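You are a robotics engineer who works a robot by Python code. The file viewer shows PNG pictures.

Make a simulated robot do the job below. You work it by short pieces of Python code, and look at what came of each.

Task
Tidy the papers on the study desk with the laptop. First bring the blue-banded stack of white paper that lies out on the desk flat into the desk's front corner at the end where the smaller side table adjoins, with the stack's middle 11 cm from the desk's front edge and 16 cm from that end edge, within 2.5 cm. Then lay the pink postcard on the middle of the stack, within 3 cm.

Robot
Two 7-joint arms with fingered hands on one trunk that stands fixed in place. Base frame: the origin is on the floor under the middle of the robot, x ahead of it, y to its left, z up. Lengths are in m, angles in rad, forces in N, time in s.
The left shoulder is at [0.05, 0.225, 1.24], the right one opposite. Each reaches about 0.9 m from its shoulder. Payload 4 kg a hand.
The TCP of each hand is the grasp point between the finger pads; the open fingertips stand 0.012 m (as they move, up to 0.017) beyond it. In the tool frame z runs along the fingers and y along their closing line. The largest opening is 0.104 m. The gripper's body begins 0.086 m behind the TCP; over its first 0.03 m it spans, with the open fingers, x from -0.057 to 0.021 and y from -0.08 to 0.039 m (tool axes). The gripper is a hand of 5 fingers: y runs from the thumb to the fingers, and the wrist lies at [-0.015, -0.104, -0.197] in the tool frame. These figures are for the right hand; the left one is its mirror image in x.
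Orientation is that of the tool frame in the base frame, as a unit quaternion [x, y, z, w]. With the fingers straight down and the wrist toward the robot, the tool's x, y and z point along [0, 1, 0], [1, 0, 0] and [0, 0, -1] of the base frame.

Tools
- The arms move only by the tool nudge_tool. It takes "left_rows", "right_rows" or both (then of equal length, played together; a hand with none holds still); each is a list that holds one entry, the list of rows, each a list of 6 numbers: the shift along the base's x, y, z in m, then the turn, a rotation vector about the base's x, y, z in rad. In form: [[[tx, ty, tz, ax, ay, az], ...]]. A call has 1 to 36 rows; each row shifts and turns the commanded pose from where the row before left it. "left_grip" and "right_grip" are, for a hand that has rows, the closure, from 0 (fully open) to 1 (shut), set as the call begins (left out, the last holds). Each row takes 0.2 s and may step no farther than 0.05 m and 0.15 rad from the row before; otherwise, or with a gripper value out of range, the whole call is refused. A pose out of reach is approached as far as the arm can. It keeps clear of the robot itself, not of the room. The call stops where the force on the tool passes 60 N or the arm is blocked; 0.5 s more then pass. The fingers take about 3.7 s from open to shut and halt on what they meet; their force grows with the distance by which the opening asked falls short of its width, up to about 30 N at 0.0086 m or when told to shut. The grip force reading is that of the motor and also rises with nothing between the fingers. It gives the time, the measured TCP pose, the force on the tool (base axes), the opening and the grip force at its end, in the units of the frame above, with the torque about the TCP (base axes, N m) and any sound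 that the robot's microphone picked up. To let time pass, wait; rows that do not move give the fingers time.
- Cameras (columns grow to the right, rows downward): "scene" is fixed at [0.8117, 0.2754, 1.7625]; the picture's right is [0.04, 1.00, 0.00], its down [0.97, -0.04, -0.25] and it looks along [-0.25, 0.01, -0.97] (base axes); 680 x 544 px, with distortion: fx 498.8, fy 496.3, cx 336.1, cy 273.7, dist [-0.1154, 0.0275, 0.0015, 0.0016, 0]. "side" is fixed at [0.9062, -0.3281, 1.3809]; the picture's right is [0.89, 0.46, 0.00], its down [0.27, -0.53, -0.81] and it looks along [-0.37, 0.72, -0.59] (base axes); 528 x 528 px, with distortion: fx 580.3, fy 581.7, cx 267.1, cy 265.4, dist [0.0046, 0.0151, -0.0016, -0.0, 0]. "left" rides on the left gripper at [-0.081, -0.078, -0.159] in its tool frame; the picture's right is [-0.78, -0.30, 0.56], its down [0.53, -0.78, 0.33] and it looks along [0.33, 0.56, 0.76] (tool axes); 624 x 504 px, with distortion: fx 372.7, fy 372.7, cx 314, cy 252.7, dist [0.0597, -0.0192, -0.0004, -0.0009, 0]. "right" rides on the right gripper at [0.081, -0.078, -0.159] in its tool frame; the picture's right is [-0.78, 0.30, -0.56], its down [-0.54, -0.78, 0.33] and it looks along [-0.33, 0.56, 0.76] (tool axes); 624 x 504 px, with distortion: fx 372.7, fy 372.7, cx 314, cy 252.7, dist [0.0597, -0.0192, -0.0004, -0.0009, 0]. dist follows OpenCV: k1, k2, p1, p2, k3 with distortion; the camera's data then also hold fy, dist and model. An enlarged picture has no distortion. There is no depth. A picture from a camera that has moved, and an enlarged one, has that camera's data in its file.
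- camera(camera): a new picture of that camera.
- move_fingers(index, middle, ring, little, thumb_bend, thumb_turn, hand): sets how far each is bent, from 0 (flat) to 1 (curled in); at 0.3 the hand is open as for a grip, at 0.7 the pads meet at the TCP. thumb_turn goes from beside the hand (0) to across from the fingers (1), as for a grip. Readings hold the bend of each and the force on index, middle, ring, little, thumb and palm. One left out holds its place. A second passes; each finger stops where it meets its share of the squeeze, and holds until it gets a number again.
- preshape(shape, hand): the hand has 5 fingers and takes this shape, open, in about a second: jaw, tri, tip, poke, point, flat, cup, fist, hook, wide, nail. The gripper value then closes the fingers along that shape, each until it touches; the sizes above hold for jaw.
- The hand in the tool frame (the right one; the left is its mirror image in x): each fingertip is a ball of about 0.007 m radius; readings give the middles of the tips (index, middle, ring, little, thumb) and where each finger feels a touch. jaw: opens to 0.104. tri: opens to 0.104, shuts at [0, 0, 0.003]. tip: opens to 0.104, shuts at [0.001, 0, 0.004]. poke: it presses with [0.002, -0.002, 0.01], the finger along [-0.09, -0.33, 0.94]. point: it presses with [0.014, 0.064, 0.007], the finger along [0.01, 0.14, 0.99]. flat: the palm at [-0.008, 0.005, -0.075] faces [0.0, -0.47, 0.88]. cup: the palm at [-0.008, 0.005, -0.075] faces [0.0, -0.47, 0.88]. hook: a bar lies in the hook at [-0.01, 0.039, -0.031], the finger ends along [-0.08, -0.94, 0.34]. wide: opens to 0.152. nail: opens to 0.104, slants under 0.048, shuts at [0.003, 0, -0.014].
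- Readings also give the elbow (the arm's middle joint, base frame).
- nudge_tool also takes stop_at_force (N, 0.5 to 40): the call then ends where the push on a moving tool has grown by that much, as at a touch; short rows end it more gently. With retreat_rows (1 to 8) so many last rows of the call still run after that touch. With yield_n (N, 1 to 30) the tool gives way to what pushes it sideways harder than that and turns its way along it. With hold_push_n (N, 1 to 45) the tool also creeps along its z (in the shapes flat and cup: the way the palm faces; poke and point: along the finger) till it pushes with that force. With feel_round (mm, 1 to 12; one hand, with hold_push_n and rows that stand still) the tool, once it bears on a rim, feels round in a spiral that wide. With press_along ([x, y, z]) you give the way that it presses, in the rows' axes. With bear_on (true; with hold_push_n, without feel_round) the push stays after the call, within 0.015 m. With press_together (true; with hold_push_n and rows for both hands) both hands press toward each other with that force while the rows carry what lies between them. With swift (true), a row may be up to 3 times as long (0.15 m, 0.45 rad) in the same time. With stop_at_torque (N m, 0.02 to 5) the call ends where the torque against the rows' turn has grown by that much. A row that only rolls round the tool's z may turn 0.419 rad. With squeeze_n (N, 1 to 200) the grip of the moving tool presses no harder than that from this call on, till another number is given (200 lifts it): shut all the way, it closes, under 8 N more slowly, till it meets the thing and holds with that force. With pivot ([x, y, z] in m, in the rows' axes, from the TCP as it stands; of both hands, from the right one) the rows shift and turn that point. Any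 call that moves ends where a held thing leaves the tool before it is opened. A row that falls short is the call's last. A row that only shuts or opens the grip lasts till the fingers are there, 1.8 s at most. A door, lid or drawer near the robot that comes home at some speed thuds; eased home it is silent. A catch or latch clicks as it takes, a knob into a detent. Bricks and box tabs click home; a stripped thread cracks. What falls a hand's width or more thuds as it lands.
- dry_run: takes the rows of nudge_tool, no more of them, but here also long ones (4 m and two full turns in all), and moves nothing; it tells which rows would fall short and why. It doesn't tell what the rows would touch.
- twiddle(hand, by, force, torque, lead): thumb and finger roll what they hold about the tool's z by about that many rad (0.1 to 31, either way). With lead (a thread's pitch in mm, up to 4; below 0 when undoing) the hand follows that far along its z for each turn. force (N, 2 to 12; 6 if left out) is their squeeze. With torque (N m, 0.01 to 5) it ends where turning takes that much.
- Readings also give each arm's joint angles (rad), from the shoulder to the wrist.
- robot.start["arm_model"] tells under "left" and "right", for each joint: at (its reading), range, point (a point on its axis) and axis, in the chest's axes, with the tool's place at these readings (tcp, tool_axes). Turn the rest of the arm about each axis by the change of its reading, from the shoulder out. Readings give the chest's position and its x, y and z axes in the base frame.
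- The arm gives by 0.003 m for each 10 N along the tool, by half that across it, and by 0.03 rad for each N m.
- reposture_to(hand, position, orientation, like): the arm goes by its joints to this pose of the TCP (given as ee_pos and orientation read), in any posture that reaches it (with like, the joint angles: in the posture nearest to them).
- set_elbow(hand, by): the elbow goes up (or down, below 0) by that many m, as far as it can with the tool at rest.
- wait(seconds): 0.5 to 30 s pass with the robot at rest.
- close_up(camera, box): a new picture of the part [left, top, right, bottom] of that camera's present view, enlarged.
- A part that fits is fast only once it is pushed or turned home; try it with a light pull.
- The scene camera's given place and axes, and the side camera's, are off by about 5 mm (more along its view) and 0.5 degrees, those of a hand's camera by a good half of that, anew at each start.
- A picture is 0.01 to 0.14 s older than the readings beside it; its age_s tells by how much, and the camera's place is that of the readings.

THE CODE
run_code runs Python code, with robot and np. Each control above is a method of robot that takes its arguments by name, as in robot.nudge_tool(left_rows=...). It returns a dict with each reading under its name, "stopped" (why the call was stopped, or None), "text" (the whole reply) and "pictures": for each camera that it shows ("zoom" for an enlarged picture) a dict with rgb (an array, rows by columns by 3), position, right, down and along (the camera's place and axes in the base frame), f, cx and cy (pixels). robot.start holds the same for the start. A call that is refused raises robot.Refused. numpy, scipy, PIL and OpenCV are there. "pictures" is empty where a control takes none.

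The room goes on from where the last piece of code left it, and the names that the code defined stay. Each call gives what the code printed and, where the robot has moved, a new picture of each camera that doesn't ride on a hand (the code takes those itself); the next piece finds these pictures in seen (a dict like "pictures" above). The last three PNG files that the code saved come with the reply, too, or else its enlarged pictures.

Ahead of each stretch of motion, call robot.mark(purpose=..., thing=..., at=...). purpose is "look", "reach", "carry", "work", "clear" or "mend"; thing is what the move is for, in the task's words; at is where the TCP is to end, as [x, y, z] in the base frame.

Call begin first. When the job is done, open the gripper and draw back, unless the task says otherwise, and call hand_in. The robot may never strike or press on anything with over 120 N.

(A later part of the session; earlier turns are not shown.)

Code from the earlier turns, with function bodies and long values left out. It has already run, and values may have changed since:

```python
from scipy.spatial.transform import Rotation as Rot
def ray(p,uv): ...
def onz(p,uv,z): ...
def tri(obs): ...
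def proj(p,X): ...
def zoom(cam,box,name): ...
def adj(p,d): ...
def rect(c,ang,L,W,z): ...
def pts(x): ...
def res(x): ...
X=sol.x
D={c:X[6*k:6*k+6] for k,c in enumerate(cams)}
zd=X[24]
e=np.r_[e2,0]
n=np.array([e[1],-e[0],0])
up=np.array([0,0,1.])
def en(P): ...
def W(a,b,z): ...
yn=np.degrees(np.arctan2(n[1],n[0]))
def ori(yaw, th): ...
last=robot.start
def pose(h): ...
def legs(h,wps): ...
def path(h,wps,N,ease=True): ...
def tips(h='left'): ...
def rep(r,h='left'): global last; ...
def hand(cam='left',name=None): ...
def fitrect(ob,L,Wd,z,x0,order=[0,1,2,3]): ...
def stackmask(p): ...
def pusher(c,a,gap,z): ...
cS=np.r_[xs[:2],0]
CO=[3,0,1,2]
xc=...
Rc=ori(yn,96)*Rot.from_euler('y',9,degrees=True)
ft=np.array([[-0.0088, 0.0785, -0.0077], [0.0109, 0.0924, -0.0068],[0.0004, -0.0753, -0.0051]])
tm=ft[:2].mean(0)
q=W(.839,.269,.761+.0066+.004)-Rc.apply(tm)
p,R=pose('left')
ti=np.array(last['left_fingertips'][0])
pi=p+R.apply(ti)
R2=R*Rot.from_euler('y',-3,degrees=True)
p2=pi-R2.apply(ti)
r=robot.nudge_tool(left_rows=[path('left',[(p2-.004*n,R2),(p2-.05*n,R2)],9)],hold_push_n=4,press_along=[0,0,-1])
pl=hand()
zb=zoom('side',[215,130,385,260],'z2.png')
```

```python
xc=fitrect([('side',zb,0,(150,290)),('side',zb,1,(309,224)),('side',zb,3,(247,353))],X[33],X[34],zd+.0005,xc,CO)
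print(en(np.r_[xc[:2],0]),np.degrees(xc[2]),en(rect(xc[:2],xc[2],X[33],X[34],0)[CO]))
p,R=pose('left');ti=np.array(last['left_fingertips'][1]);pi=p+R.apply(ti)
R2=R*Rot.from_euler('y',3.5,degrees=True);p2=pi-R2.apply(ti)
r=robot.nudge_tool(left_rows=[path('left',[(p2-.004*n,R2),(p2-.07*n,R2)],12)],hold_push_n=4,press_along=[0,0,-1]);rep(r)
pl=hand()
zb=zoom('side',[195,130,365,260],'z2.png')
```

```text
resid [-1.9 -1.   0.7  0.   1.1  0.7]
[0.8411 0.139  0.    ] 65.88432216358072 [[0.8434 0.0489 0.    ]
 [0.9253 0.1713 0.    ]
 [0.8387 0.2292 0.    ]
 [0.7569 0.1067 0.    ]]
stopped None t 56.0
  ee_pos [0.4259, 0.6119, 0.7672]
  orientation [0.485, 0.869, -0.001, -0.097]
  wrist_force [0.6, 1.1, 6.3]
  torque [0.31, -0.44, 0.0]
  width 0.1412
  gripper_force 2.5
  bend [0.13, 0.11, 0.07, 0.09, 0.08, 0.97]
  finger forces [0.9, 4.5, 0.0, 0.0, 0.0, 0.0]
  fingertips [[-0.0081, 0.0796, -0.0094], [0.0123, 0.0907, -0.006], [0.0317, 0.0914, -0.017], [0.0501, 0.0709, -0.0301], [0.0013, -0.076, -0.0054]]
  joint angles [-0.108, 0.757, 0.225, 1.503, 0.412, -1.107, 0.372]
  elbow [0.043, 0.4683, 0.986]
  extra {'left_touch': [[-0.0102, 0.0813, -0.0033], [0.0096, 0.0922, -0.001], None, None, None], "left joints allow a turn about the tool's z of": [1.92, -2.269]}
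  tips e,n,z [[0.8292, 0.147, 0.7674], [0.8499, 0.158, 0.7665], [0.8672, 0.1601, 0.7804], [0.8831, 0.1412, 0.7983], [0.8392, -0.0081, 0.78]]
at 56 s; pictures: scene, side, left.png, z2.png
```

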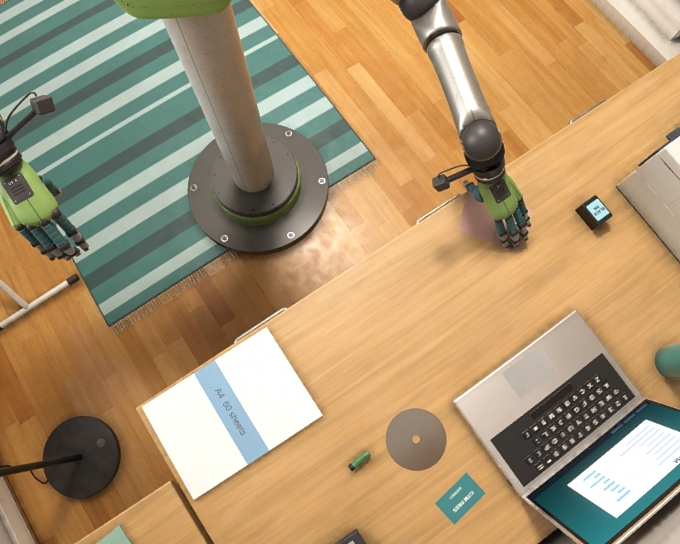

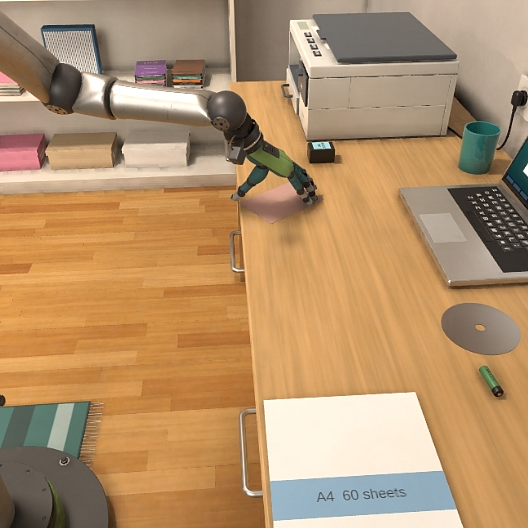

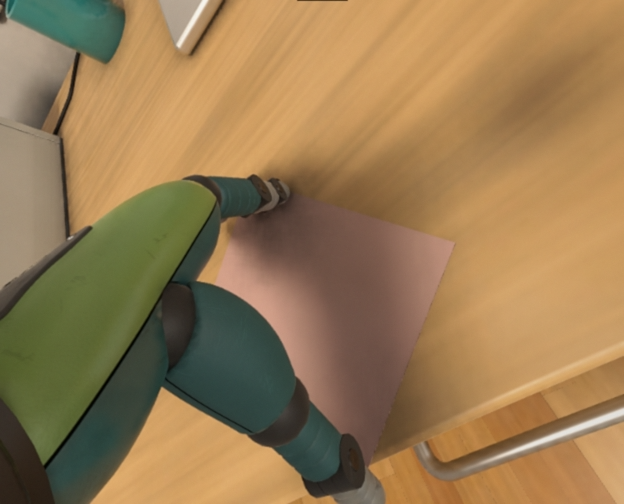

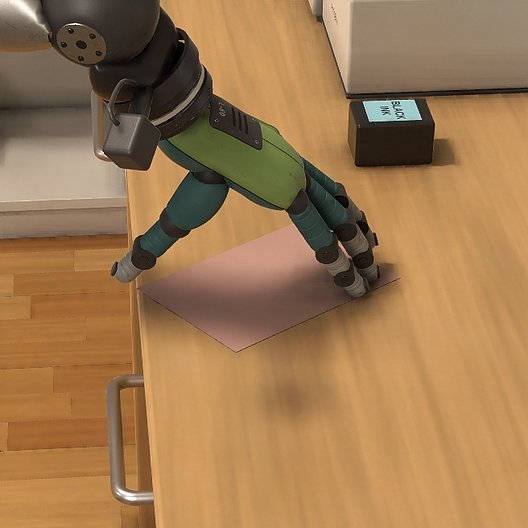

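```python
xc=fitrect([('side',zb,0,(137,289)),('side',zb,2,(402,279)),('side',zb,3,(237,352))],X[33],X[34],zd+.0005,xc,CO)
print(en(np.r_[xc[:2],0]),np.degrees(xc[2]),en(rect(xc[:2],xc[2],X[33],X[34],0)[CO]))
p,R=pose('left')
robot.mark(purpose='work',thing='pink postcard',at=(p-.055*n).tolist())
r=robot.nudge_tool(left_rows=[path('left',[(p-.055*n,R)],10)],hold_push_n=5,press_along=[0,0,-1]);rep(r)
pl=hand()
zb=zoom('side',[195,130,365,260],'z2.png')
```

```text
resid [ 0.7  0.  -0.2 -0.6 -0.4  0.6]
[0.8471 0.0902 0.    ] 67.20001004323024 [[0.8474 0.     0.    ]
 [0.932  0.1206 0.    ]
 [0.8468 0.1804 0.    ]
 [0.7622 0.0599 0.    ]]
stopped None t 58.5
  ee_pos [0.3786, 0.581, 0.7659]
  orientation [0.484, 0.87, 0.0, -0.095]
  wrist_force [-0.2, 3.3, 7.4]
  torque [0.3, -0.55, 0.15]
  width 0.1392
  gripper_force 3.9
  bend [0.16, 0.11, 0.07, 0.09, 0.08, 0.97]
  finger forces [5.9, 1.3, 0.0, 0.0, 0.1, 0.0]
  fingertips [[-0.0092, 0.0783, -0.0082], [0.0128, 0.0905, -0.0066], [0.0317, 0.0914, -0.017], [0.0501, 0.0709, -0.0301], [0.0013, -0.076, -0.0054]]
  joint angles [-0.302, 0.712, 0.316, 1.7, 0.379, -1.131, 0.435]
  elbow [-0.0106, 0.4577, 0.9837]
  extra {'left_touch': [[-0.0116, 0.0793, -0.003], [0.0124, 0.0908, 0.0001], None, None, None], "left joints allow a turn about the tool's z of": [3.142, -3.316]}
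  tips e,n,z [[0.8276, 0.0891, 0.7652], [0.8495, 0.1014, 0.7662], [0.8665, 0.1035, 0.7794], [0.8824, 0.0845, 0.7972], [0.838, -0.0647, 0.7784]]
at 58 s; pictures: scene, side, left.png, z2.png
```

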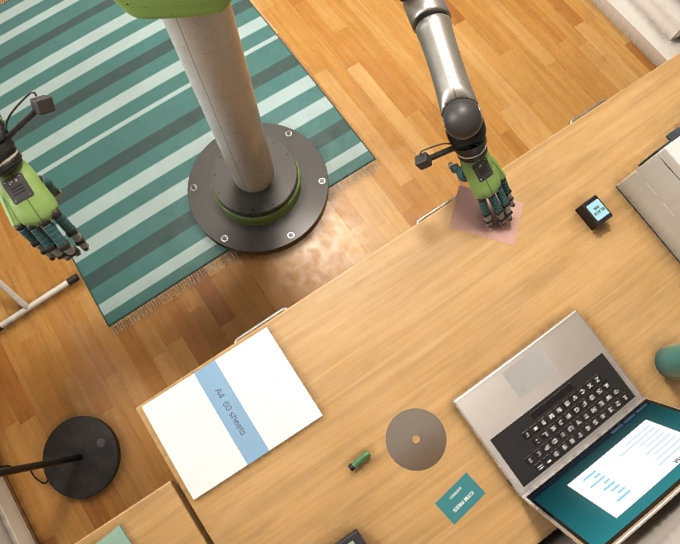

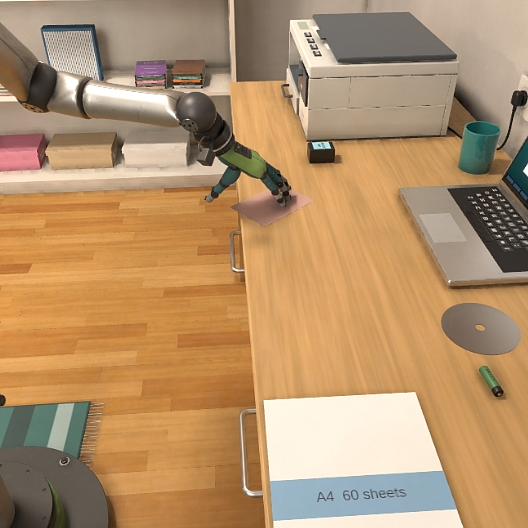

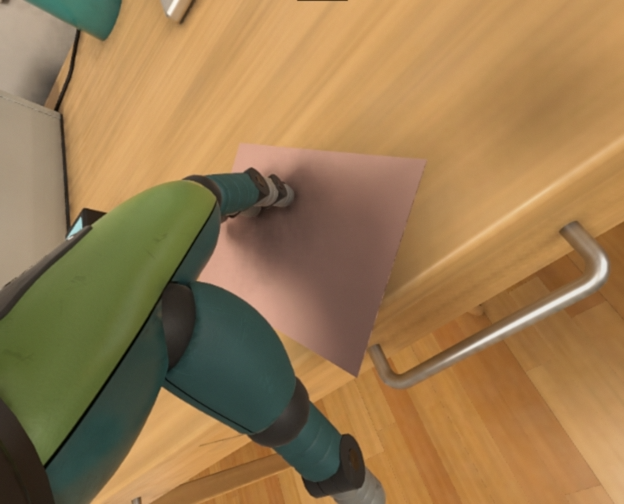

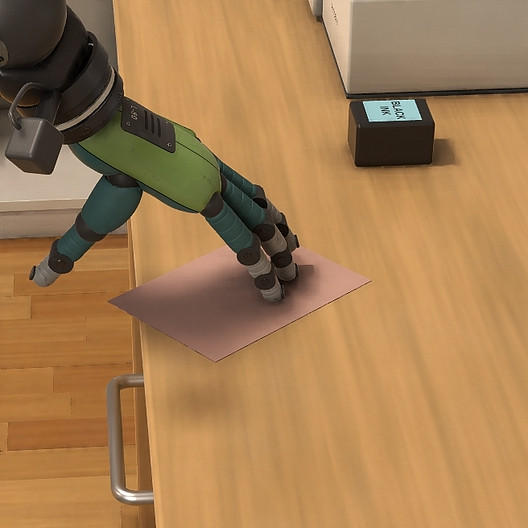

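```python
xc=fitrect([('side',zb,0,(107,301)),('side',zb,2,(372,281)),('side',zb,3,(215,362))],X[33],X[34],zd+.0005,xc,CO)
print(en(np.r_[xc[:2],0]),np.degrees(xc[2]),en(rect(xc[:2],xc[2],X[33],X[34],0)[CO]))
p,R=pose('left')
robot.mark(purpose='work',thing='pink postcard',at=(p-.052*n).tolist())
r=robot.nudge_tool(left_rows=[path('left',[(p-.052*n,R)],14)],hold_push_n=5,press_along=[0,0,-1]);rep(r)
pl=hand()
zb=zoom('side',[175,130,345,260],'z2.png')
```

```text
resid [ 0.8  0.2 -0.5 -0.  -0.3 -0. ]
[0.8391 0.0694 0.    ] 71.23572780399658 [[ 0.833  -0.0206  0.    ]
 [ 0.9259  0.0937  0.    ]
 [ 0.8451  0.1593  0.    ]
 [ 0.7522  0.045   0.    ]]
stopped None t 61.8
  ee_pos [0.3329, 0.552, 0.7648]
  orientation [0.485, 0.869, -0.004, -0.095]
  wrist_force [-0.7, -1.7, 5.2]
  torque [0.23, -0.42, -0.13]
  width 0.1424
  gripper_force 2.7
  bend [0.12, 0.09, 0.06, 0.09, 0.07, 0.97]
  finger forces [2.9, 2.3, 0.1, 0.0, 0.0, 0.1]
  fingertips [[-0.0083, 0.0817, -0.0098], [0.0109, 0.0938, -0.0083], [0.0317, 0.0914, -0.017], [0.0501, 0.0709, -0.0301], [0.0013, -0.076, -0.0054]]
  joint angles [-0.461, 0.649, 0.382, 1.859, 0.347, -1.145, 0.469]
  elbow [-0.0543, 0.4428, 0.9879]
  extra {'left_touch': [[-0.009, 0.0819, -0.0043], [0.0102, 0.0945, -0.0024], None, None, None], "left joints allow a turn about the tool's z of": [3.491, -3.665]}
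  tips e,n,z [[0.8278, 0.0385, 0.765], [0.847, 0.0507, 0.7654], [0.8661, 0.0495, 0.7775], [0.8821, 0.0307, 0.7954], [0.838, -0.1187, 0.7778]]
at 62 s; pictures: scene, side, left.png, z2.png
```

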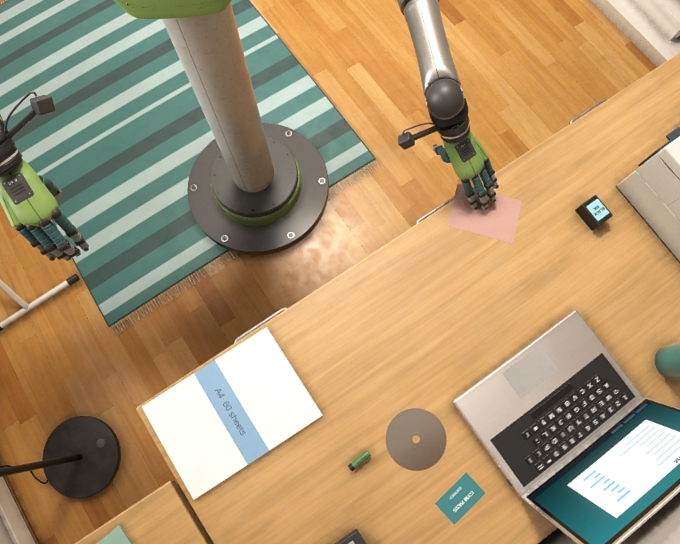

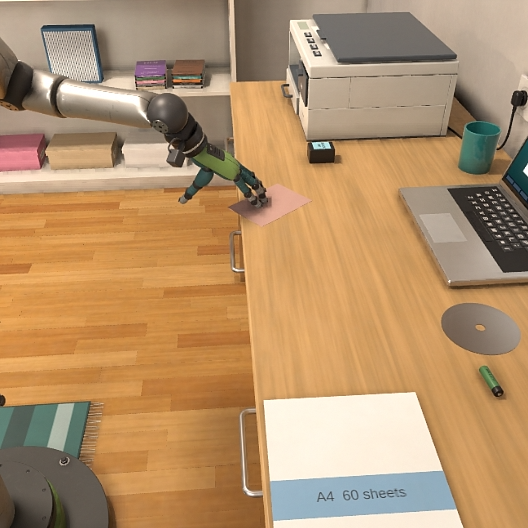

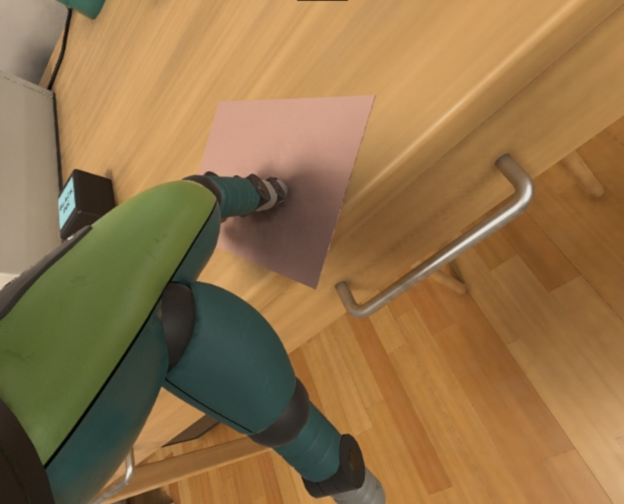

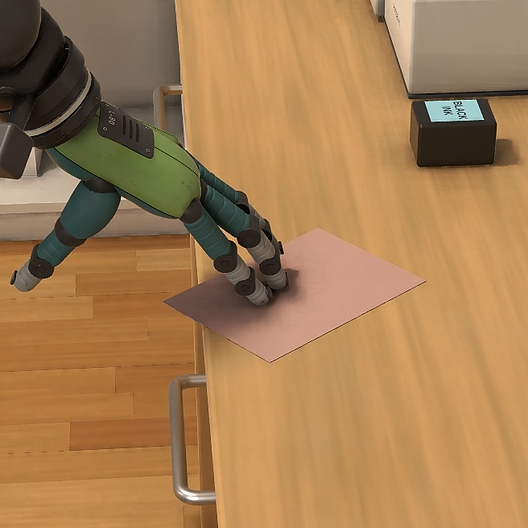

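```python
xc=fitrect([('side',zb,0,(162,301)),('side',zb,1,(317,227)),('side',zb,2,(426,281)),('side',zb,3,(270,362))],X[33],X[34],zd+.0005,xc,CO)
cc=en(rect(xc[:2],xc[2],X[33],X[34],0)[CO]);print(en(np.r_[xc[:2],0]),np.degrees(xc[2]),cc)
Rc=ori(yn,96)*Rot.from_euler('y',9,degrees=True)
q=W(cc[2,0]+.002,cc[2,1]+.016,.761+.0066+.002)-Rc.apply(tm)
robot.mark(purpose='mend',thing='pink postcard',at=(q-.003*up).tolist())
p,R=pose('left')
r=robot.nudge_tool(left_rows=[path('left',[(p+.018*up+.002*n,R),(q+.014*up-.02*n,Rc),(q+.002*up,Rc)],9)]);rep(r)
p,R=pose('left')
robot.mark(purpose='work',thing='pink postcard',at=(p-.045*n).tolist())
rows=[[0.]*6]*3+path('left',[(p-.045*n,R)],7)
r=robot.nudge_tool(left_rows=[rows],hold_push_n=4,press_along=[0,0,-1]);rep(r)
pl=hand()
zb=zoom('side',[175,130,345,260],'z2.png')
```

```text
resid [ 0.2  0.6  0.6  0.6 -0.5 -0.8 -0.2 -0.2]
[0.8398 0.0641 0.    ] 71.7475903775063 [[ 0.8329 -0.0258  0.    ]
 [ 0.9269  0.0876  0.    ]
 [ 0.8466  0.154   0.    ]
 [ 0.7527  0.0406  0.    ]]
stopped None t 64.0
  ee_pos [0.4361, 0.6303, 0.7739]
  orientation [0.484, 0.869, -0.013, -0.099]
  wrist_force [0.0, 0.2, 0.0]
  torque [0.0, 0.02, -0.03]
  width 0.1418
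  gripper_force 0.0
  bend [0.15, 0.1, 0.06, 0.09, 0.07, 0.97]
  finger forces [0.1, 0.0, 0.1, 0.0, 0.1, 0.1]
  fingertips [[-0.009, 0.0798, -0.0085], [0.0112, 0.093, -0.0077], [0.0317, 0.0914, -0.017], [0.0501, 0.0709, -0.0301], [0.0013, -0.076, -0.0054]]
  joint angles [-0.037, 0.789, 0.206, 1.415, 0.466, -1.114, 0.319]
  elbow [0.062, 0.4781, 0.9954]
  extra {"left joints allow a turn about the tool's z of": [1.571, -2.094]}
  tips e,n,z [[0.839, 0.1655, 0.7713], [0.8591, 0.1788, 0.7722], [0.8778, 0.1787, 0.7848], [0.8938, 0.1601, 0.803], [0.8491, 0.0106, 0.7884]]
stopped None t 66.5
  ee_pos [0.3976, 0.607, 0.7655]
  orientation [0.485, 0.869, -0.011, -0.098]
  wrist_force [0.9, -0.3, 3.2]
  torque [0.09, -0.23, -0.03]
  width 0.1453
  gripper_force 1.4
  bend [0.11, 0.09, 0.06, 0.09, 0.07, 0.97]
  finger forces [1.3, 1.7, 0.0, 0.0, 0.0, 0.0]
  fingertips [[-0.0081, 0.0839, -0.0118], [0.0114, 0.0936, -0.0098], [0.0317, 0.0914, -0.017], [0.0501, 0.0709, -0.0301], [0.0013, -0.076, -0.0054]]
  joint angles [-0.206, 0.754, 0.283, 1.571, 0.44, -1.115, 0.377]
  elbow [0.0156, 0.4681, 0.9909]
  extra {'left_touch': [[-0.009, 0.0842, -0.0064], [0.0106, 0.0937, -0.004], None, None, None], "left joints allow a turn about the tool's z of": [2.094, -2.618]}
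  tips e,n,z [[0.8399, 0.125, 0.7662], [0.8595, 0.1347, 0.7662], [0.8784, 0.1337, 0.7768], [0.8944, 0.1151, 0.7949], [0.85, -0.0345, 0.7797]]
at 67 s; pictures: scene, side, left.png, z2.png
```

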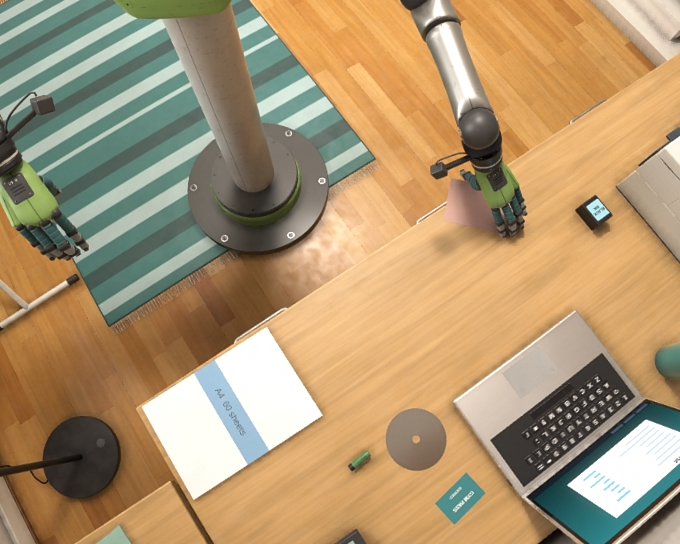

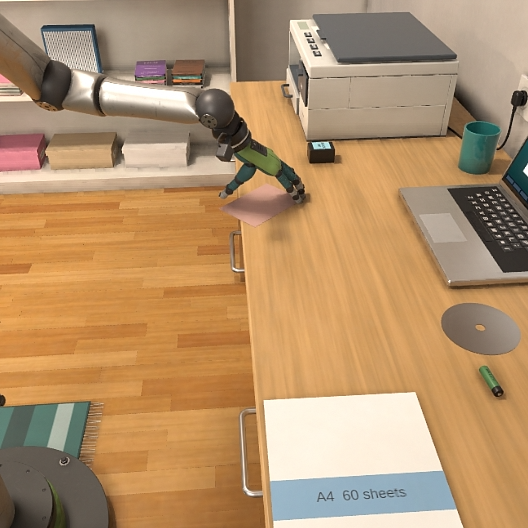

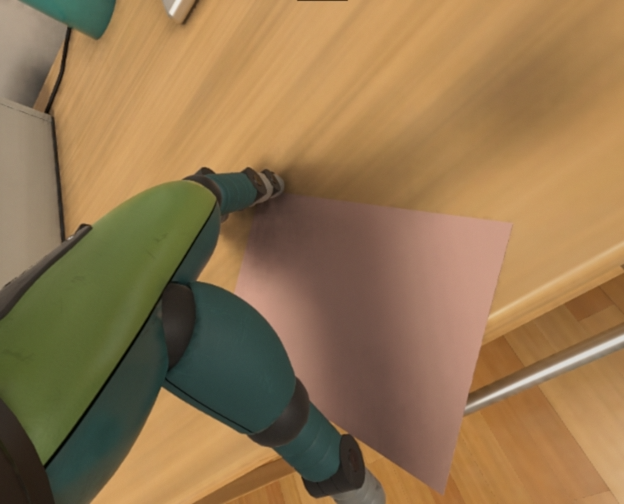

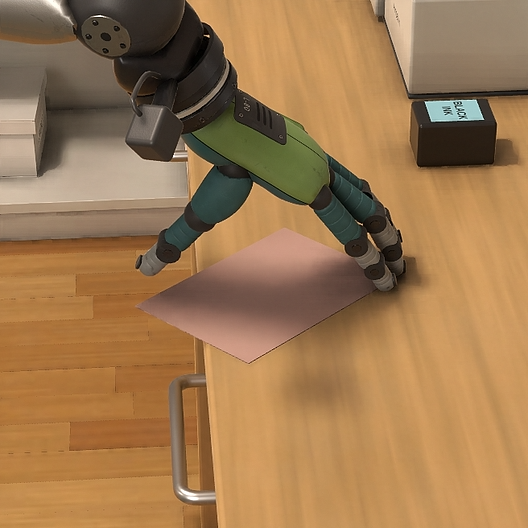

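```python
xc=fitrect([('side',zb,0,(135,306)),('side',zb,1,(282,227)),('side',zb,3,(247,364)),('left',pl,0,(445,494)),('left',pl,3,(512,223))],X[33],X[34],zd+.001,xc,CO)
CC=rect(xc[:2],xc[2],X[33],X[34],.761)[CO];cC=np.r_[xc[:2],.761];print(en(cC),np.degrees(xc[2]),en(CC))
print([en(onz(pl,uv,.761)) for uv in[(445,494),(512,223)]])
dg=cC-CC[0];ydg=np.degrees(np.arctan2(dg[1],dg[0]));dg/=np.linalg.norm(dg);print('diag',ydg)
lf=np.cross(up,dg)
G=CC[0]+.025*dg-.002*lf;yG=ydg-2;RG=ori(yG,15);print(en(G))
dy=yn-np.degrees(xc[2]);Rz=Rot.from_euler('z',dy,degrees=True)
P=np.r_[cS[:2],.767]+Rz.apply(G-cC);print(P,en(P),yG+dy)
wp=[(G-.07*dg+.005*up,RG),(G,RG),(G+.08*up,RG)]
for th,h in[(20,.08),(20,.053),(25,.066),(25,.04),(30,.04),(30,.025),(35,.025),(40,.02)]: wp.append((P+h*up,ori(yG+dy,th)))
print(robot.dry_run(left_rows=[legs('left',wp)])['text'])
```

```text
resid [-0.2 -0.8  1.2 -0.6  1.8 -2.2  2.8 -2.6  0.2  3.8]
[0.8414 0.0452 0.761 ] 75.3653982092468 [[ 0.8289 -0.0441  0.761 ]
 [ 0.9298  0.0632  0.761 ]
 [ 0.8539  0.1345  0.761 ]
 [ 0.753   0.0272  0.761 ]]
[array([ 0.8301, -0.0445,  0.761 ]), array([0.7522, 0.0283, 0.761 ])]
diag 40.10457304433274
[ 0.8304 -0.0191  0.761 ]
[0.7598 0.0639 0.767 ] [0.1972 0.0583 0.767 ] -5.129476812281652
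every row is in reach
left fingertips at the last pose, as now bent (base frame): [[0.803, 0.05, 0.855], [0.813, 0.069, 0.86], [0.808, 0.091, 0.866], [0.787, 0.111, 0.859], [0.706, 0.069, 0.732]]
at 67 s; pictures: scene, side
```

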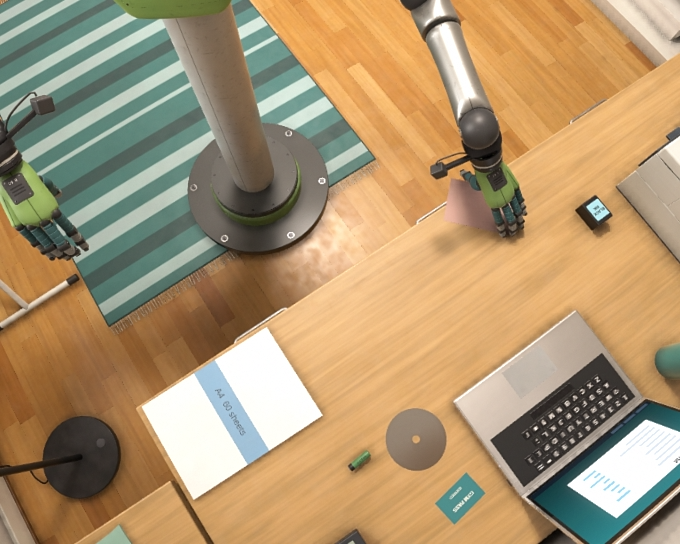

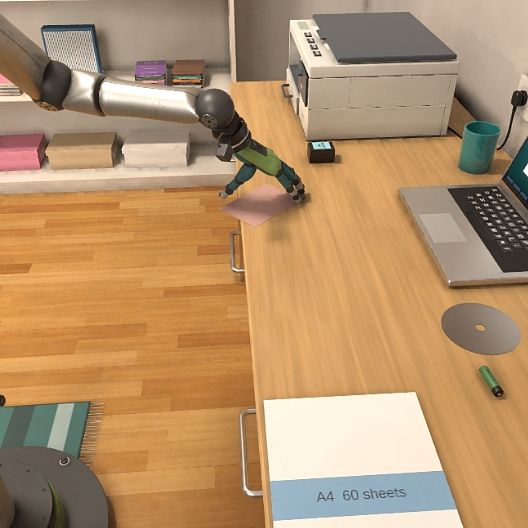

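```python
robot.mark(purpose='reach',thing='pink postcard',at=G.tolist())
p,R=pose('left')
pre=G-.05*dg+.003*up
rows=path('left',[(p+.02*up,R),(W(.835,-.035,.80),ori(35,72)),(pre,RG)],18)
# clearance of the thumb from the card on the way
pp,RR=p.copy(),R
for x in rows:
    pp=pp+x[:3];RR=Rot.from_rotvec(x[3:])*RR;print(en(pp+RR.apply(last['left_fingertips'][4]))[1:],end=' ')
r=robot.nudge_tool(left_rows=[rows]);rep(r)
r=robot.preshape(shape='tri',hand='left');rep(r)
pl=hand()
zb=zoom('side',[135,130,335,290],'z2.png')
```

```text
[-0.0345  0.7871] [-0.0345  0.7997] [-0.0399  0.7992] [-0.0571  0.7969] [-0.0808  0.7926] [-0.1012  0.7867] [-0.1101  0.7795] [-0.1136  0.7715] [-0.1157  0.7631] [-0.1166  0.7543] [-0.1162  0.7452] [-0.1145  0.7358] [-0.1115  0.726 ] [-0.1072  0.7158] [-0.1021  0.706 ] [-0.0978  0.6987] [-0.0948  0.694 ] [-0.0935  0.692 ] stopped None t 70.6
  ee_pos [0.3183, 0.5236, 0.7617]
  orientation [0.348, 0.714, 0.545, 0.268]
  wrist_force [0.6, 0.2, 0.1]
  torque [-0.04, 0.0, 0.0]
  width 0.142
  gripper_force 0.1
  bend [0.14, 0.1, 0.06, 0.09, 0.07, 0.97]
  finger forces [0.1, 0.0, 0.1, 0.0, 0.0, 0.0]
  fingertips [[-0.0086, 0.0811, -0.0083], [0.0111, 0.0923, -0.0088], [0.0317, 0.0914, -0.017], [0.0501, 0.0709, -0.0301], [0.0013, -0.076, -0.0054]]
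  joint angles [-0.386, -0.016, 0.583, 1.318, 0.215, 0.955, 0.023]
  elbow [-0.0629, 0.2321, 0.9079]
  extra {"left joints allow a turn about the tool's z of": [5.411, -0.524]}
  tips e,n,z [[0.8143, -0.0571, 0.8422], [0.8342, -0.0566, 0.853], [0.8539, -0.0668, 0.8543], [0.8703, -0.0866, 0.8378], [0.8198, -0.0962, 0.6898]]
stopped None t 71.5
  ee_pos [0.3183, 0.5238, 0.7617]
  orientation [0.349, 0.715, 0.544, 0.268]
  wrist_force [-1.0, -0.2, 0.1]
  torque [0.05, -0.02, -0.01]
  width 0.0961
  gripper_force 0.2
  bend [0.3, 0.3, 0.93, 0.92, 0.35, 0.98]
  finger forces [0.1, 0.1, 0.0, 0.0, 0.1, 0.0]
  fingertips [[-0.0095, 0.0589, 0.0024], [0.0079, 0.0589, 0.0034], [0.0246, -0.0071, -0.052], [0.036, -0.009, -0.0561], [-0.0004, -0.0587, 0.002]]
  joint angles [-0.387, -0.016, 0.585, 1.319, 0.213, 0.951, 0.023]
  elbow [-0.0668, 0.2334, 0.9102]
  extra {}
  tips e,n,z [[0.814, -0.0522, 0.8179], [0.8314, -0.053, 0.8176], [0.8408, -0.1252, 0.7686], [0.8517, -0.1308, 0.7678], [0.8195, -0.0845, 0.7046]]
at 72 s; pictures: scene, side, left.png, z2.png
```

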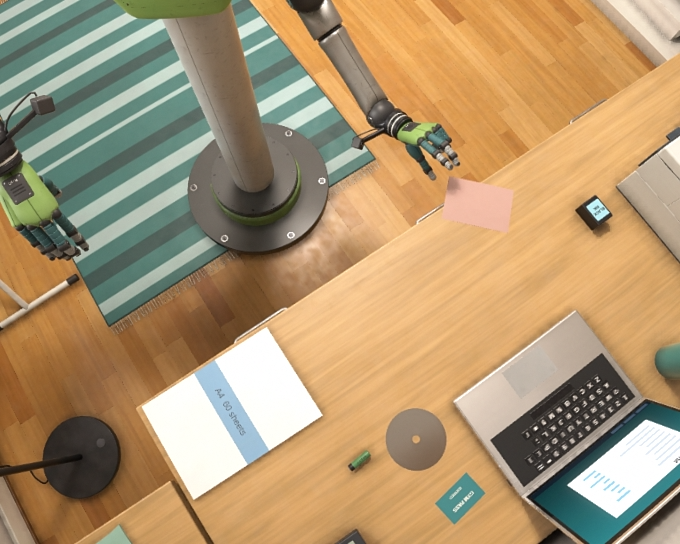

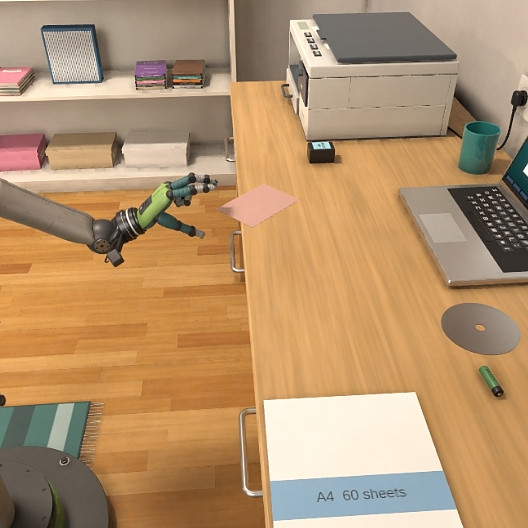

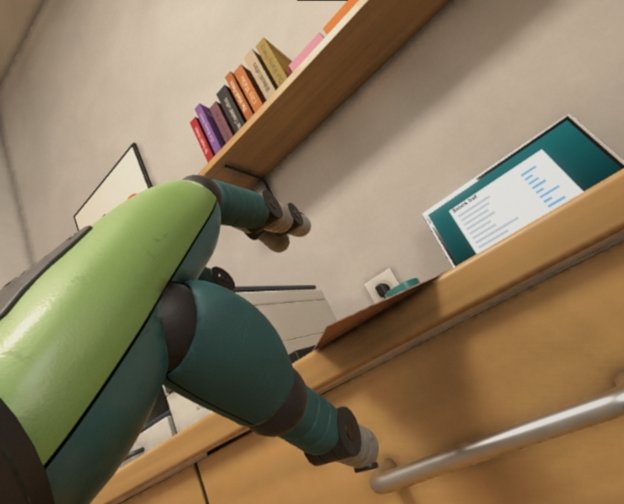

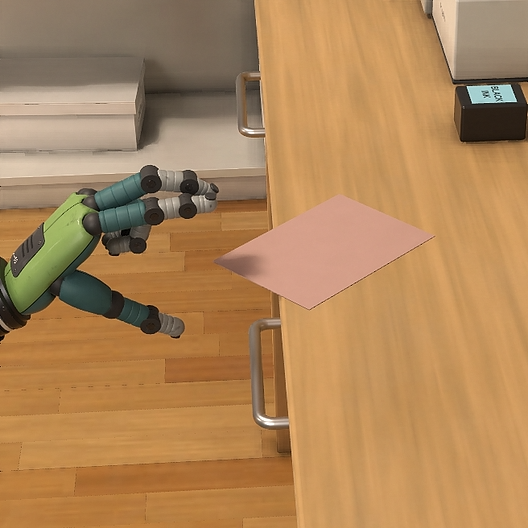

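```python
xc=fitrect([('side',zb,0,(213,260)),('side',zb,1,(336,194)),('side',zb,2,(435,237)),('side',zb,3,(309,309))],X[33],X[34],zd+.0005,xc,CO)
CC=rect(xc[:2],xc[2],X[33],X[34],.761)[CO];cC=np.r_[xc[:2],.761];print(en(cC),np.degrees(xc[2]),en(CC))
x,rr=tri([(adj(zb,D['side']),(213,260)),(pl,(328,326))]);print('corner',en(x),rr)
dg=cC-CC[0];ydg=np.degrees(np.arctan2(dg[1],dg[0]));dg/=np.linalg.norm(dg);lf=np.cross(up,dg)
G=CC[0]+.024*dg-.001*lf;yG=ydg-1;RG=ori(yG,15);print(en(G),yG)
assert -.035<en(G)[1]<-.017
robot.mark(purpose='reach',thing='pink postcard',at=G.tolist())
r=robot.nudge_tool(left_rows=[path('left',[(G+.001*up,RG)],10)],left_grip=.75);rep(r)
pl=hand()
zb=zoom('side',[185,160,305,260],'z2.png')
za=zoom('scene',[400,140,530,244],'z1.png')
```

```text
resid [-1.   1.4  2.  -0.2 -1.1 -1.7  0.2  0.4]
[0.8404 0.0387 0.761 ] 75.71918946840165 [[ 0.8273 -0.0506  0.761 ]
 [ 0.9288  0.0561  0.761 ]
 [ 0.8534  0.1279  0.761 ]
 [ 0.7519  0.0212  0.761 ]]
corner [ 0.8299 -0.0502  0.7605] [0.001, 0.001]
[ 0.8298 -0.0267  0.761 ] 39.4583643034876
stopped None t 74.1
  ee_pos [0.3501, 0.5556, 0.7632]
  orientation [0.34, 0.716, 0.552, 0.26]
  wrist_force [0.2, -0.8, -0.6]
  torque [0.02, -0.01, 0.01]
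  width 0.0249
  gripper_force 0.1
  bend [0.6, 0.6, 0.95, 0.96, 0.61, 1.0]
  finger forces [0.0, 0.1, 0.0, 0.0, 0.1, 0.1]
  fingertips [[-0.0091, 0.0201, 0.004], [0.0074, 0.0202, 0.0033], [0.0254, -0.0069, -0.0548], [0.036, -0.008, -0.0627], [-0.0001, -0.0204, 0.0027]]
  joint angles [-0.288, 0.044, 0.602, 1.23, 0.22, 0.929, 0.005]
  elbow [-0.0333, 0.2521, 0.8996]
  extra {"left joints allow a turn about the tool's z of": [5.585, -0.873]}
  tips e,n,z [[0.8235, -0.0171, 0.7816], [0.8398, -0.0198, 0.7819], [0.8498, -0.0846, 0.7706], [0.8593, -0.0938, 0.7716], [0.8311, -0.0297, 0.7428]]
at 74 s; pictures: scene, side, left.png, z2.png, z1.png
```

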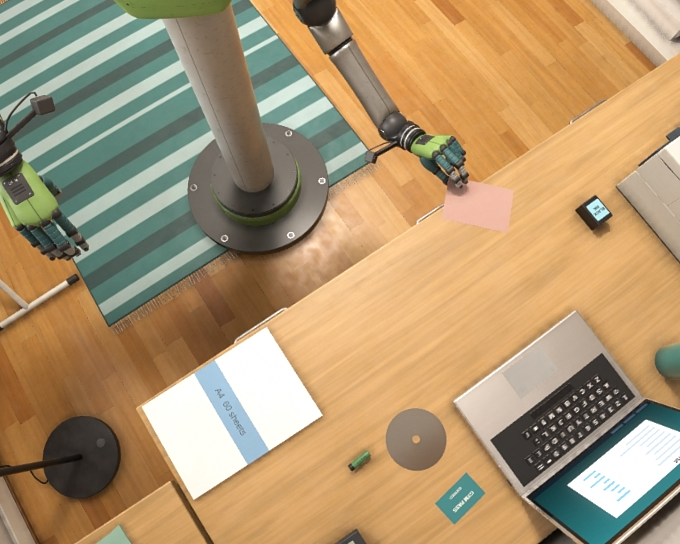

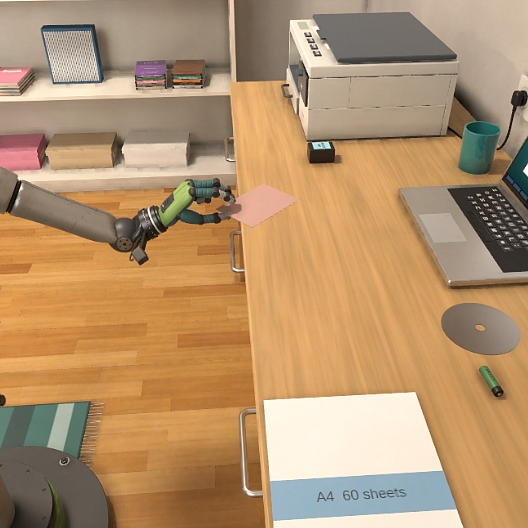

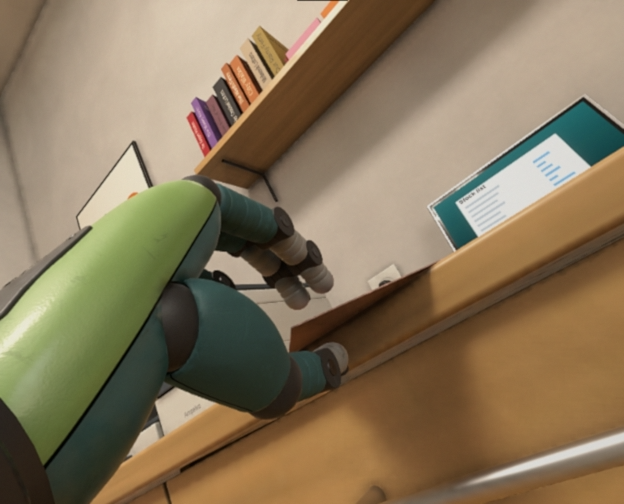

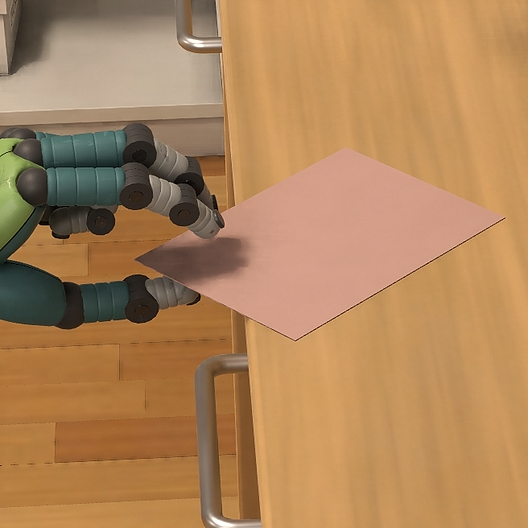

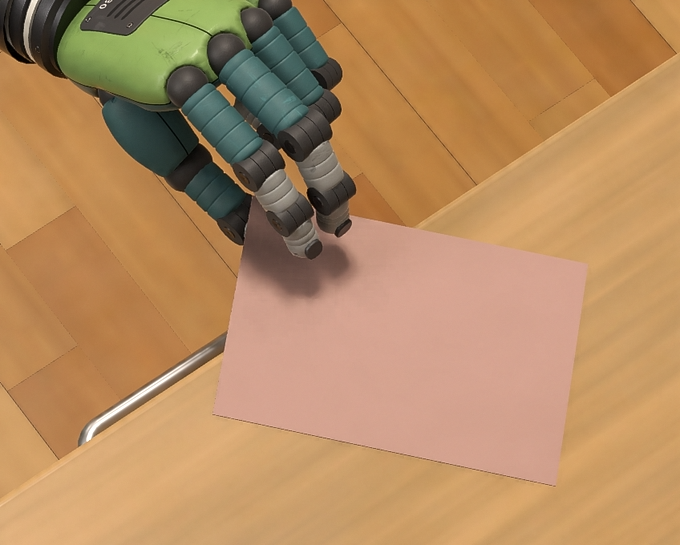

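```python
r=robot.nudge_tool(left_rows=[[[*map(float,.0015*dg),0,0,0]]+[[0.]*6]*6],left_grip=1,squeeze_n=10);rep(r)
pG,RGm=pose('left')
zb=zoom('side',[185,160,305,260],'z1.png')
if last['left_finger forces'][4]>1:
    robot.mark(purpose='carry',thing='pink postcard',at=(P+.04*up).tolist())
    r=robot.nudge_tool(left_rows=[path('left',[(pG+.085*up-.005*e,RGm)],6)]);rep(r)
pl=hand()
zb=zoom('side',[150,110,320,260],'z2.png')
```

```text
stopped None t 76.0
  ee_pos [0.3525, 0.557, 0.762]
  orientation [0.34, 0.716, 0.552, 0.259]
  wrist_force [0.2, 0.3, 0.9]
  torque [0.07, 0.0, 0.01]
  width 0.0001
  gripper_force 10.1
  bend [0.7, 0.7, 0.99, 1.0, 0.7, 1.0]
  finger forces [4.0, 5.3, 0.0, 0.0, 8.1, 0.1]
  fingertips [[-0.0086, 0.0065, 0.0042], [0.0096, 0.0053, 0.0046], [0.0254, -0.0073, -0.0612], [0.0354, -0.0078, -0.0671], [0.0, -0.0066, 0.0031]]
  joint angles [-0.283, 0.047, 0.602, 1.223, 0.22, 0.932, 0.005]
  elbow [-0.0314, 0.2536, 0.8995]
  extra {'left_mean force': [0.15, -0.08, 0.63], 'left_touch': [[-0.0086, 0.001, 0.0049], [0.0098, -0.0009, 0.0045], None, None, [0.0002, -0.0006, 0.0017]], 'right_mean force': [0.06, 0.03, -0.04], "left joints allow a turn about the tool's z of": [5.585, -0.873]}
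  tips e,n,z [[0.8235, -0.0176, 0.7672], [0.8416, -0.0198, 0.766], [0.8488, -0.0881, 0.7708], [0.858, -0.0952, 0.7718], [0.8316, -0.0231, 0.7548]]
stopped None t 77.6
  ee_pos [0.3548, 0.5507, 0.8491]
  orientation [0.34, 0.717, 0.551, 0.259]
  wrist_force [-0.4, 0.4, 0.6]
  torque [0.0, 0.04, 0.02]
  width 0.0001
  gripper_force 9.8
  bend [0.7, 0.71, 1.0, 1.0, 0.7, 1.0]
  finger forces [3.9, 4.5, 0.0, 0.1, 8.5, 0.1]
  fingertips [[-0.0086, 0.0065, 0.0042], [0.0088, 0.004, 0.0038], [0.0252, -0.0044, -0.0659], [0.0374, -0.0054, -0.0711], [0.0, -0.0066, 0.0031]]
  joint angles [-0.379, -0.023, 0.637, 1.604, 0.241, 0.667, -0.033]
  elbow [-0.0632, 0.2284, 0.9116]
  extra {'left_touch': [[-0.0093, 0.001, 0.0041], [0.009, -0.0017, 0.0037], None, None, [0.0, -0.0012, 0.0026]], "left joints allow a turn about the tool's z of": [2.269, -0.349]}
  tips e,n,z [[0.817, -0.019, 0.8543], [0.8341, -0.0222, 0.852], [0.8416, -0.0932, 0.862], [0.853, -0.1, 0.8624], [0.825, -0.0245, 0.8419]]
at 78 s; pictures: scene, side, z1.png, left.png, z2.png
```

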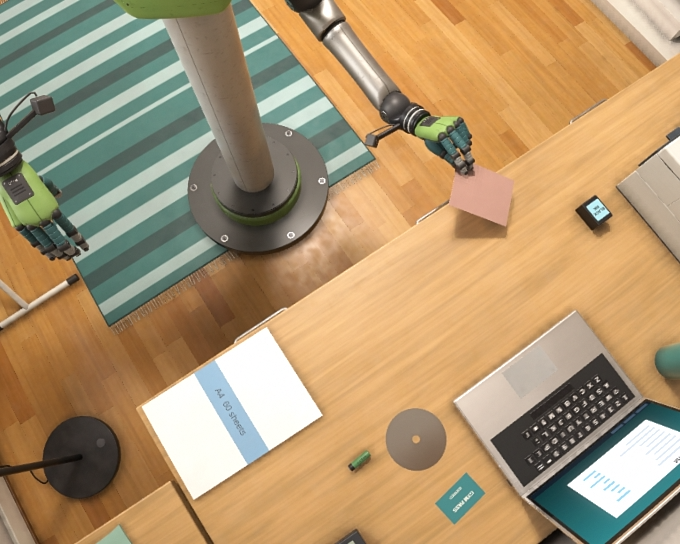

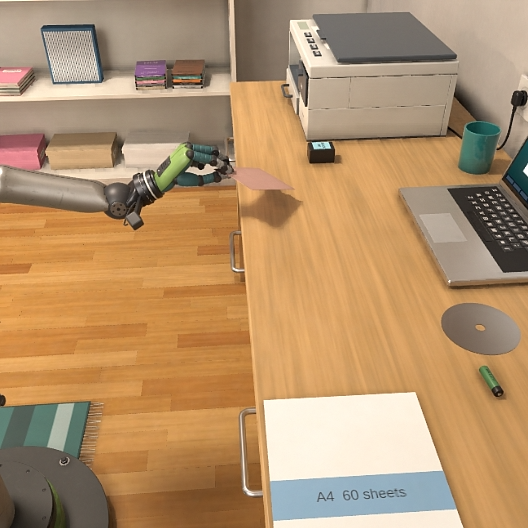

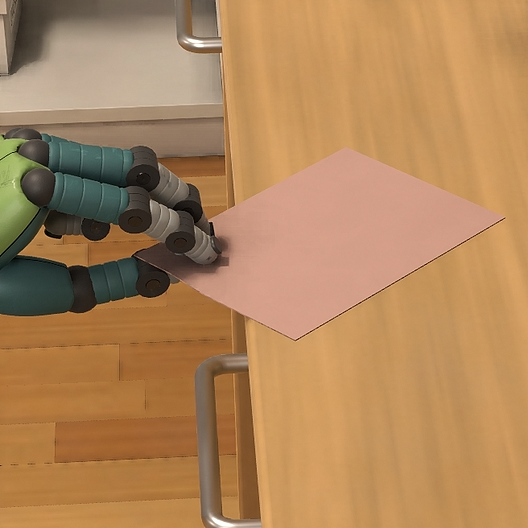

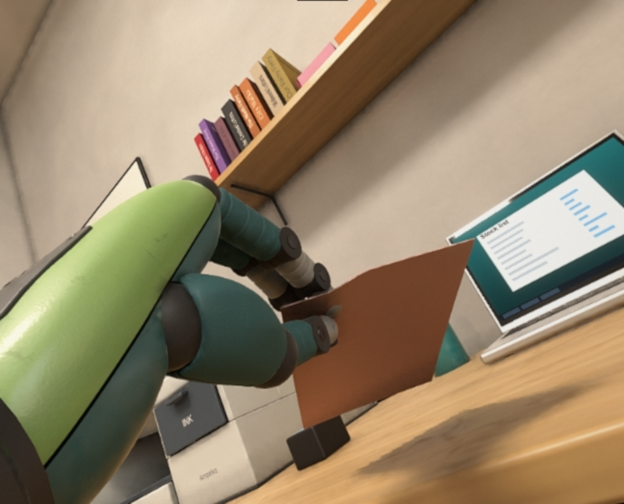

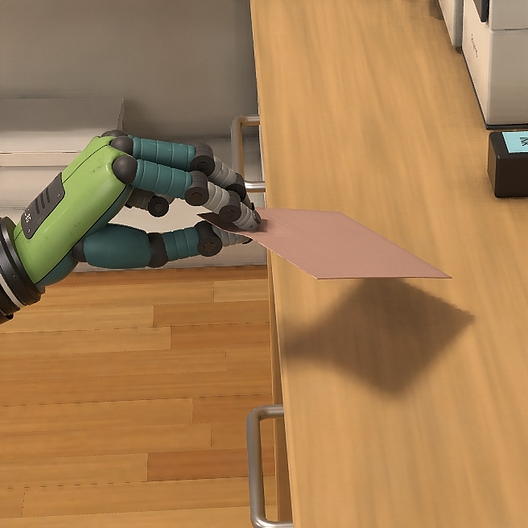

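```python
zs=adj(zb,D['side'])
K=[]
for a_,b_ in[((196,214),(280,307)),((342,212),(305,429)),((453,277),(432,380)),((318,279),(474,239))]:
    x,rr=tri([(zs,a_),(pl,b_)]);K.append(x);print(en(x),rr)
K=np.array(K);print([np.linalg.norm(K[i]-K[(i+1)%4]) for i in range(4)])
p,R=pose('left');Kt=R.inv().apply(K-p);print(Kt)
nn=np.cross(K[2]-K[0],K[1]-K[3]);nn/=np.linalg.norm(nn);print(nn@e,nn@n,nn[2])
print(proj(adj(seen['scene'],D['scene']),K))
za=zoom('scene',[410,130,540,234],'z1.png')
```

```text
[ 0.8227 -0.051   0.8559] [0.0021, 0.0021]
[0.9235 0.0491 0.8009] [0.0011, 0.0011]
[0.8439 0.1183 0.7896] [0.0004, 0.0004]
[0.7454 0.0224 0.8484] [0.0015, 0.0015]
[np.float64(0.15232425719027312), np.float64(0.1061237851662987), np.float64(0.14950299111463075), np.float64(0.10686587086963363)]
[[ 0.0012 -0.     -0.0261]
 [ 0.0883 -0.0243  0.0964]
 [ 0.0005 -0.0198  0.1558]
 [-0.0848  0.0094  0.0366]]
0.19527356570496093 0.33617746302416335 0.9213321593711508
[[457.0738 156.5092]
 [515.978  180.4242]
 [506.5265 226.4067]
 [448.6163 204.6749]]
at 78 s; pictures: z1.png
```

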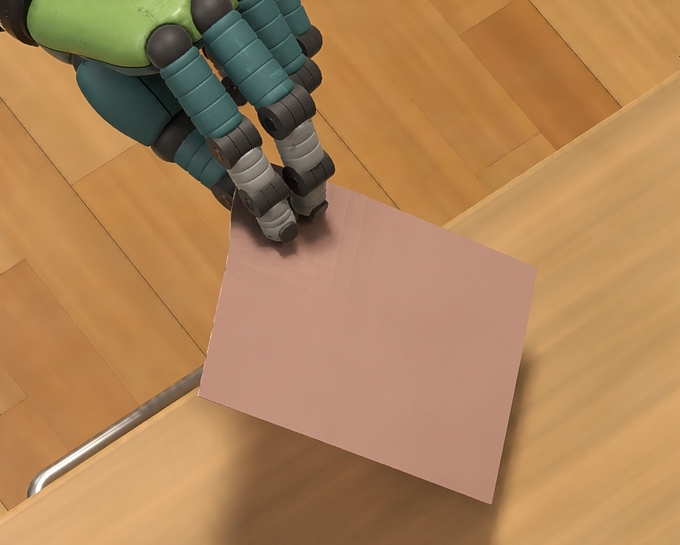

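```python
dy=yn-np.degrees(xc[2]);Rz=Rot.from_euler('z',dy,degrees=True);yP=yG+dy
hP=np.array([np.cos(np.radians(yP)),np.sin(np.radians(yP)),0])
P=np.r_[cS[:2],.767]+Rz.apply((pG-cC)*[1,1,0])+.004*hP;print(P,en(P),yP)
wp=[(W(.50,.01,.868),ori(16,16)),(P+.09*up+.02*e,ori(yP,20)),(P+.06*up,ori(yP,23)),(P+.04*up,ori(yP,26))]
rows=path('left',wp,26)
t=robot.dry_run(left_rows=[rows])['text'];print(t)
assert t.startswith('every row')
robot.mark(purpose='carry',thing='pink postcard',at=(P+.03*up).tolist())
r=robot.nudge_tool(left_rows=[rows]);rep(r)
pl=hand()
zr=zoom('right',[60,0,380,240],'z2.png')
za=zoom('scene',[115,305,325,505],'z1.png')
```

```text
[0.7654 0.0658 0.767 ] [0.1958 0.064  0.767 ] -4.129476812281638
every row is in reach
left fingertips at the last pose, as now bent (base frame): [[0.771, 0.059, 0.809], [0.771, 0.077, 0.808], [0.706, 0.097, 0.83], [0.702, 0.109, 0.832], [0.765, 0.068, 0.799]]
stopped None t 83.2
  ee_pos [0.7656, 0.068, 0.805]
  orientation [0.62, 0.578, 0.361, 0.389]
  wrist_force [-0.3, 0.7, 0.2]
  torque [-0.04, -0.01, 0.05]
  width 0.0001
  gripper_force 9.7
  bend [0.7, 0.71, 1.0, 1.0, 0.7, 1.0]
  finger forces [3.7, 5.3, 0.0, 0.0, 9.2, 0.1]
  fingertips [[-0.0086, 0.0065, 0.0042], [0.0088, 0.004, 0.0038], [0.0243, -0.0038, -0.066], [0.0374, -0.0054, -0.0711], [0.0017, -0.0073, 0.0034]]
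  joint angles [0.689, -0.072, -0.674, 0.396, 0.838, 0.777, -0.36]
  elbow [0.2843, 0.188, 0.9805]
  extra {'left_touch': [[-0.0086, 0.0012, 0.0028], [0.0093, -0.0012, 0.0036], None, None, [0.0012, -0.0011, 0.0027]], "left joints allow a turn about the tool's z of": [2.443, -0.349]}
  tips e,n,z [[0.1867, 0.0656, 0.809], [0.2016, 0.0747, 0.8069], [0.2533, 0.0305, 0.8304], [0.267, 0.034, 0.8311], [0.199, 0.0663, 0.7969]]
at 83 s; pictures: scene, side, left.png, z2.png, z1.png
```

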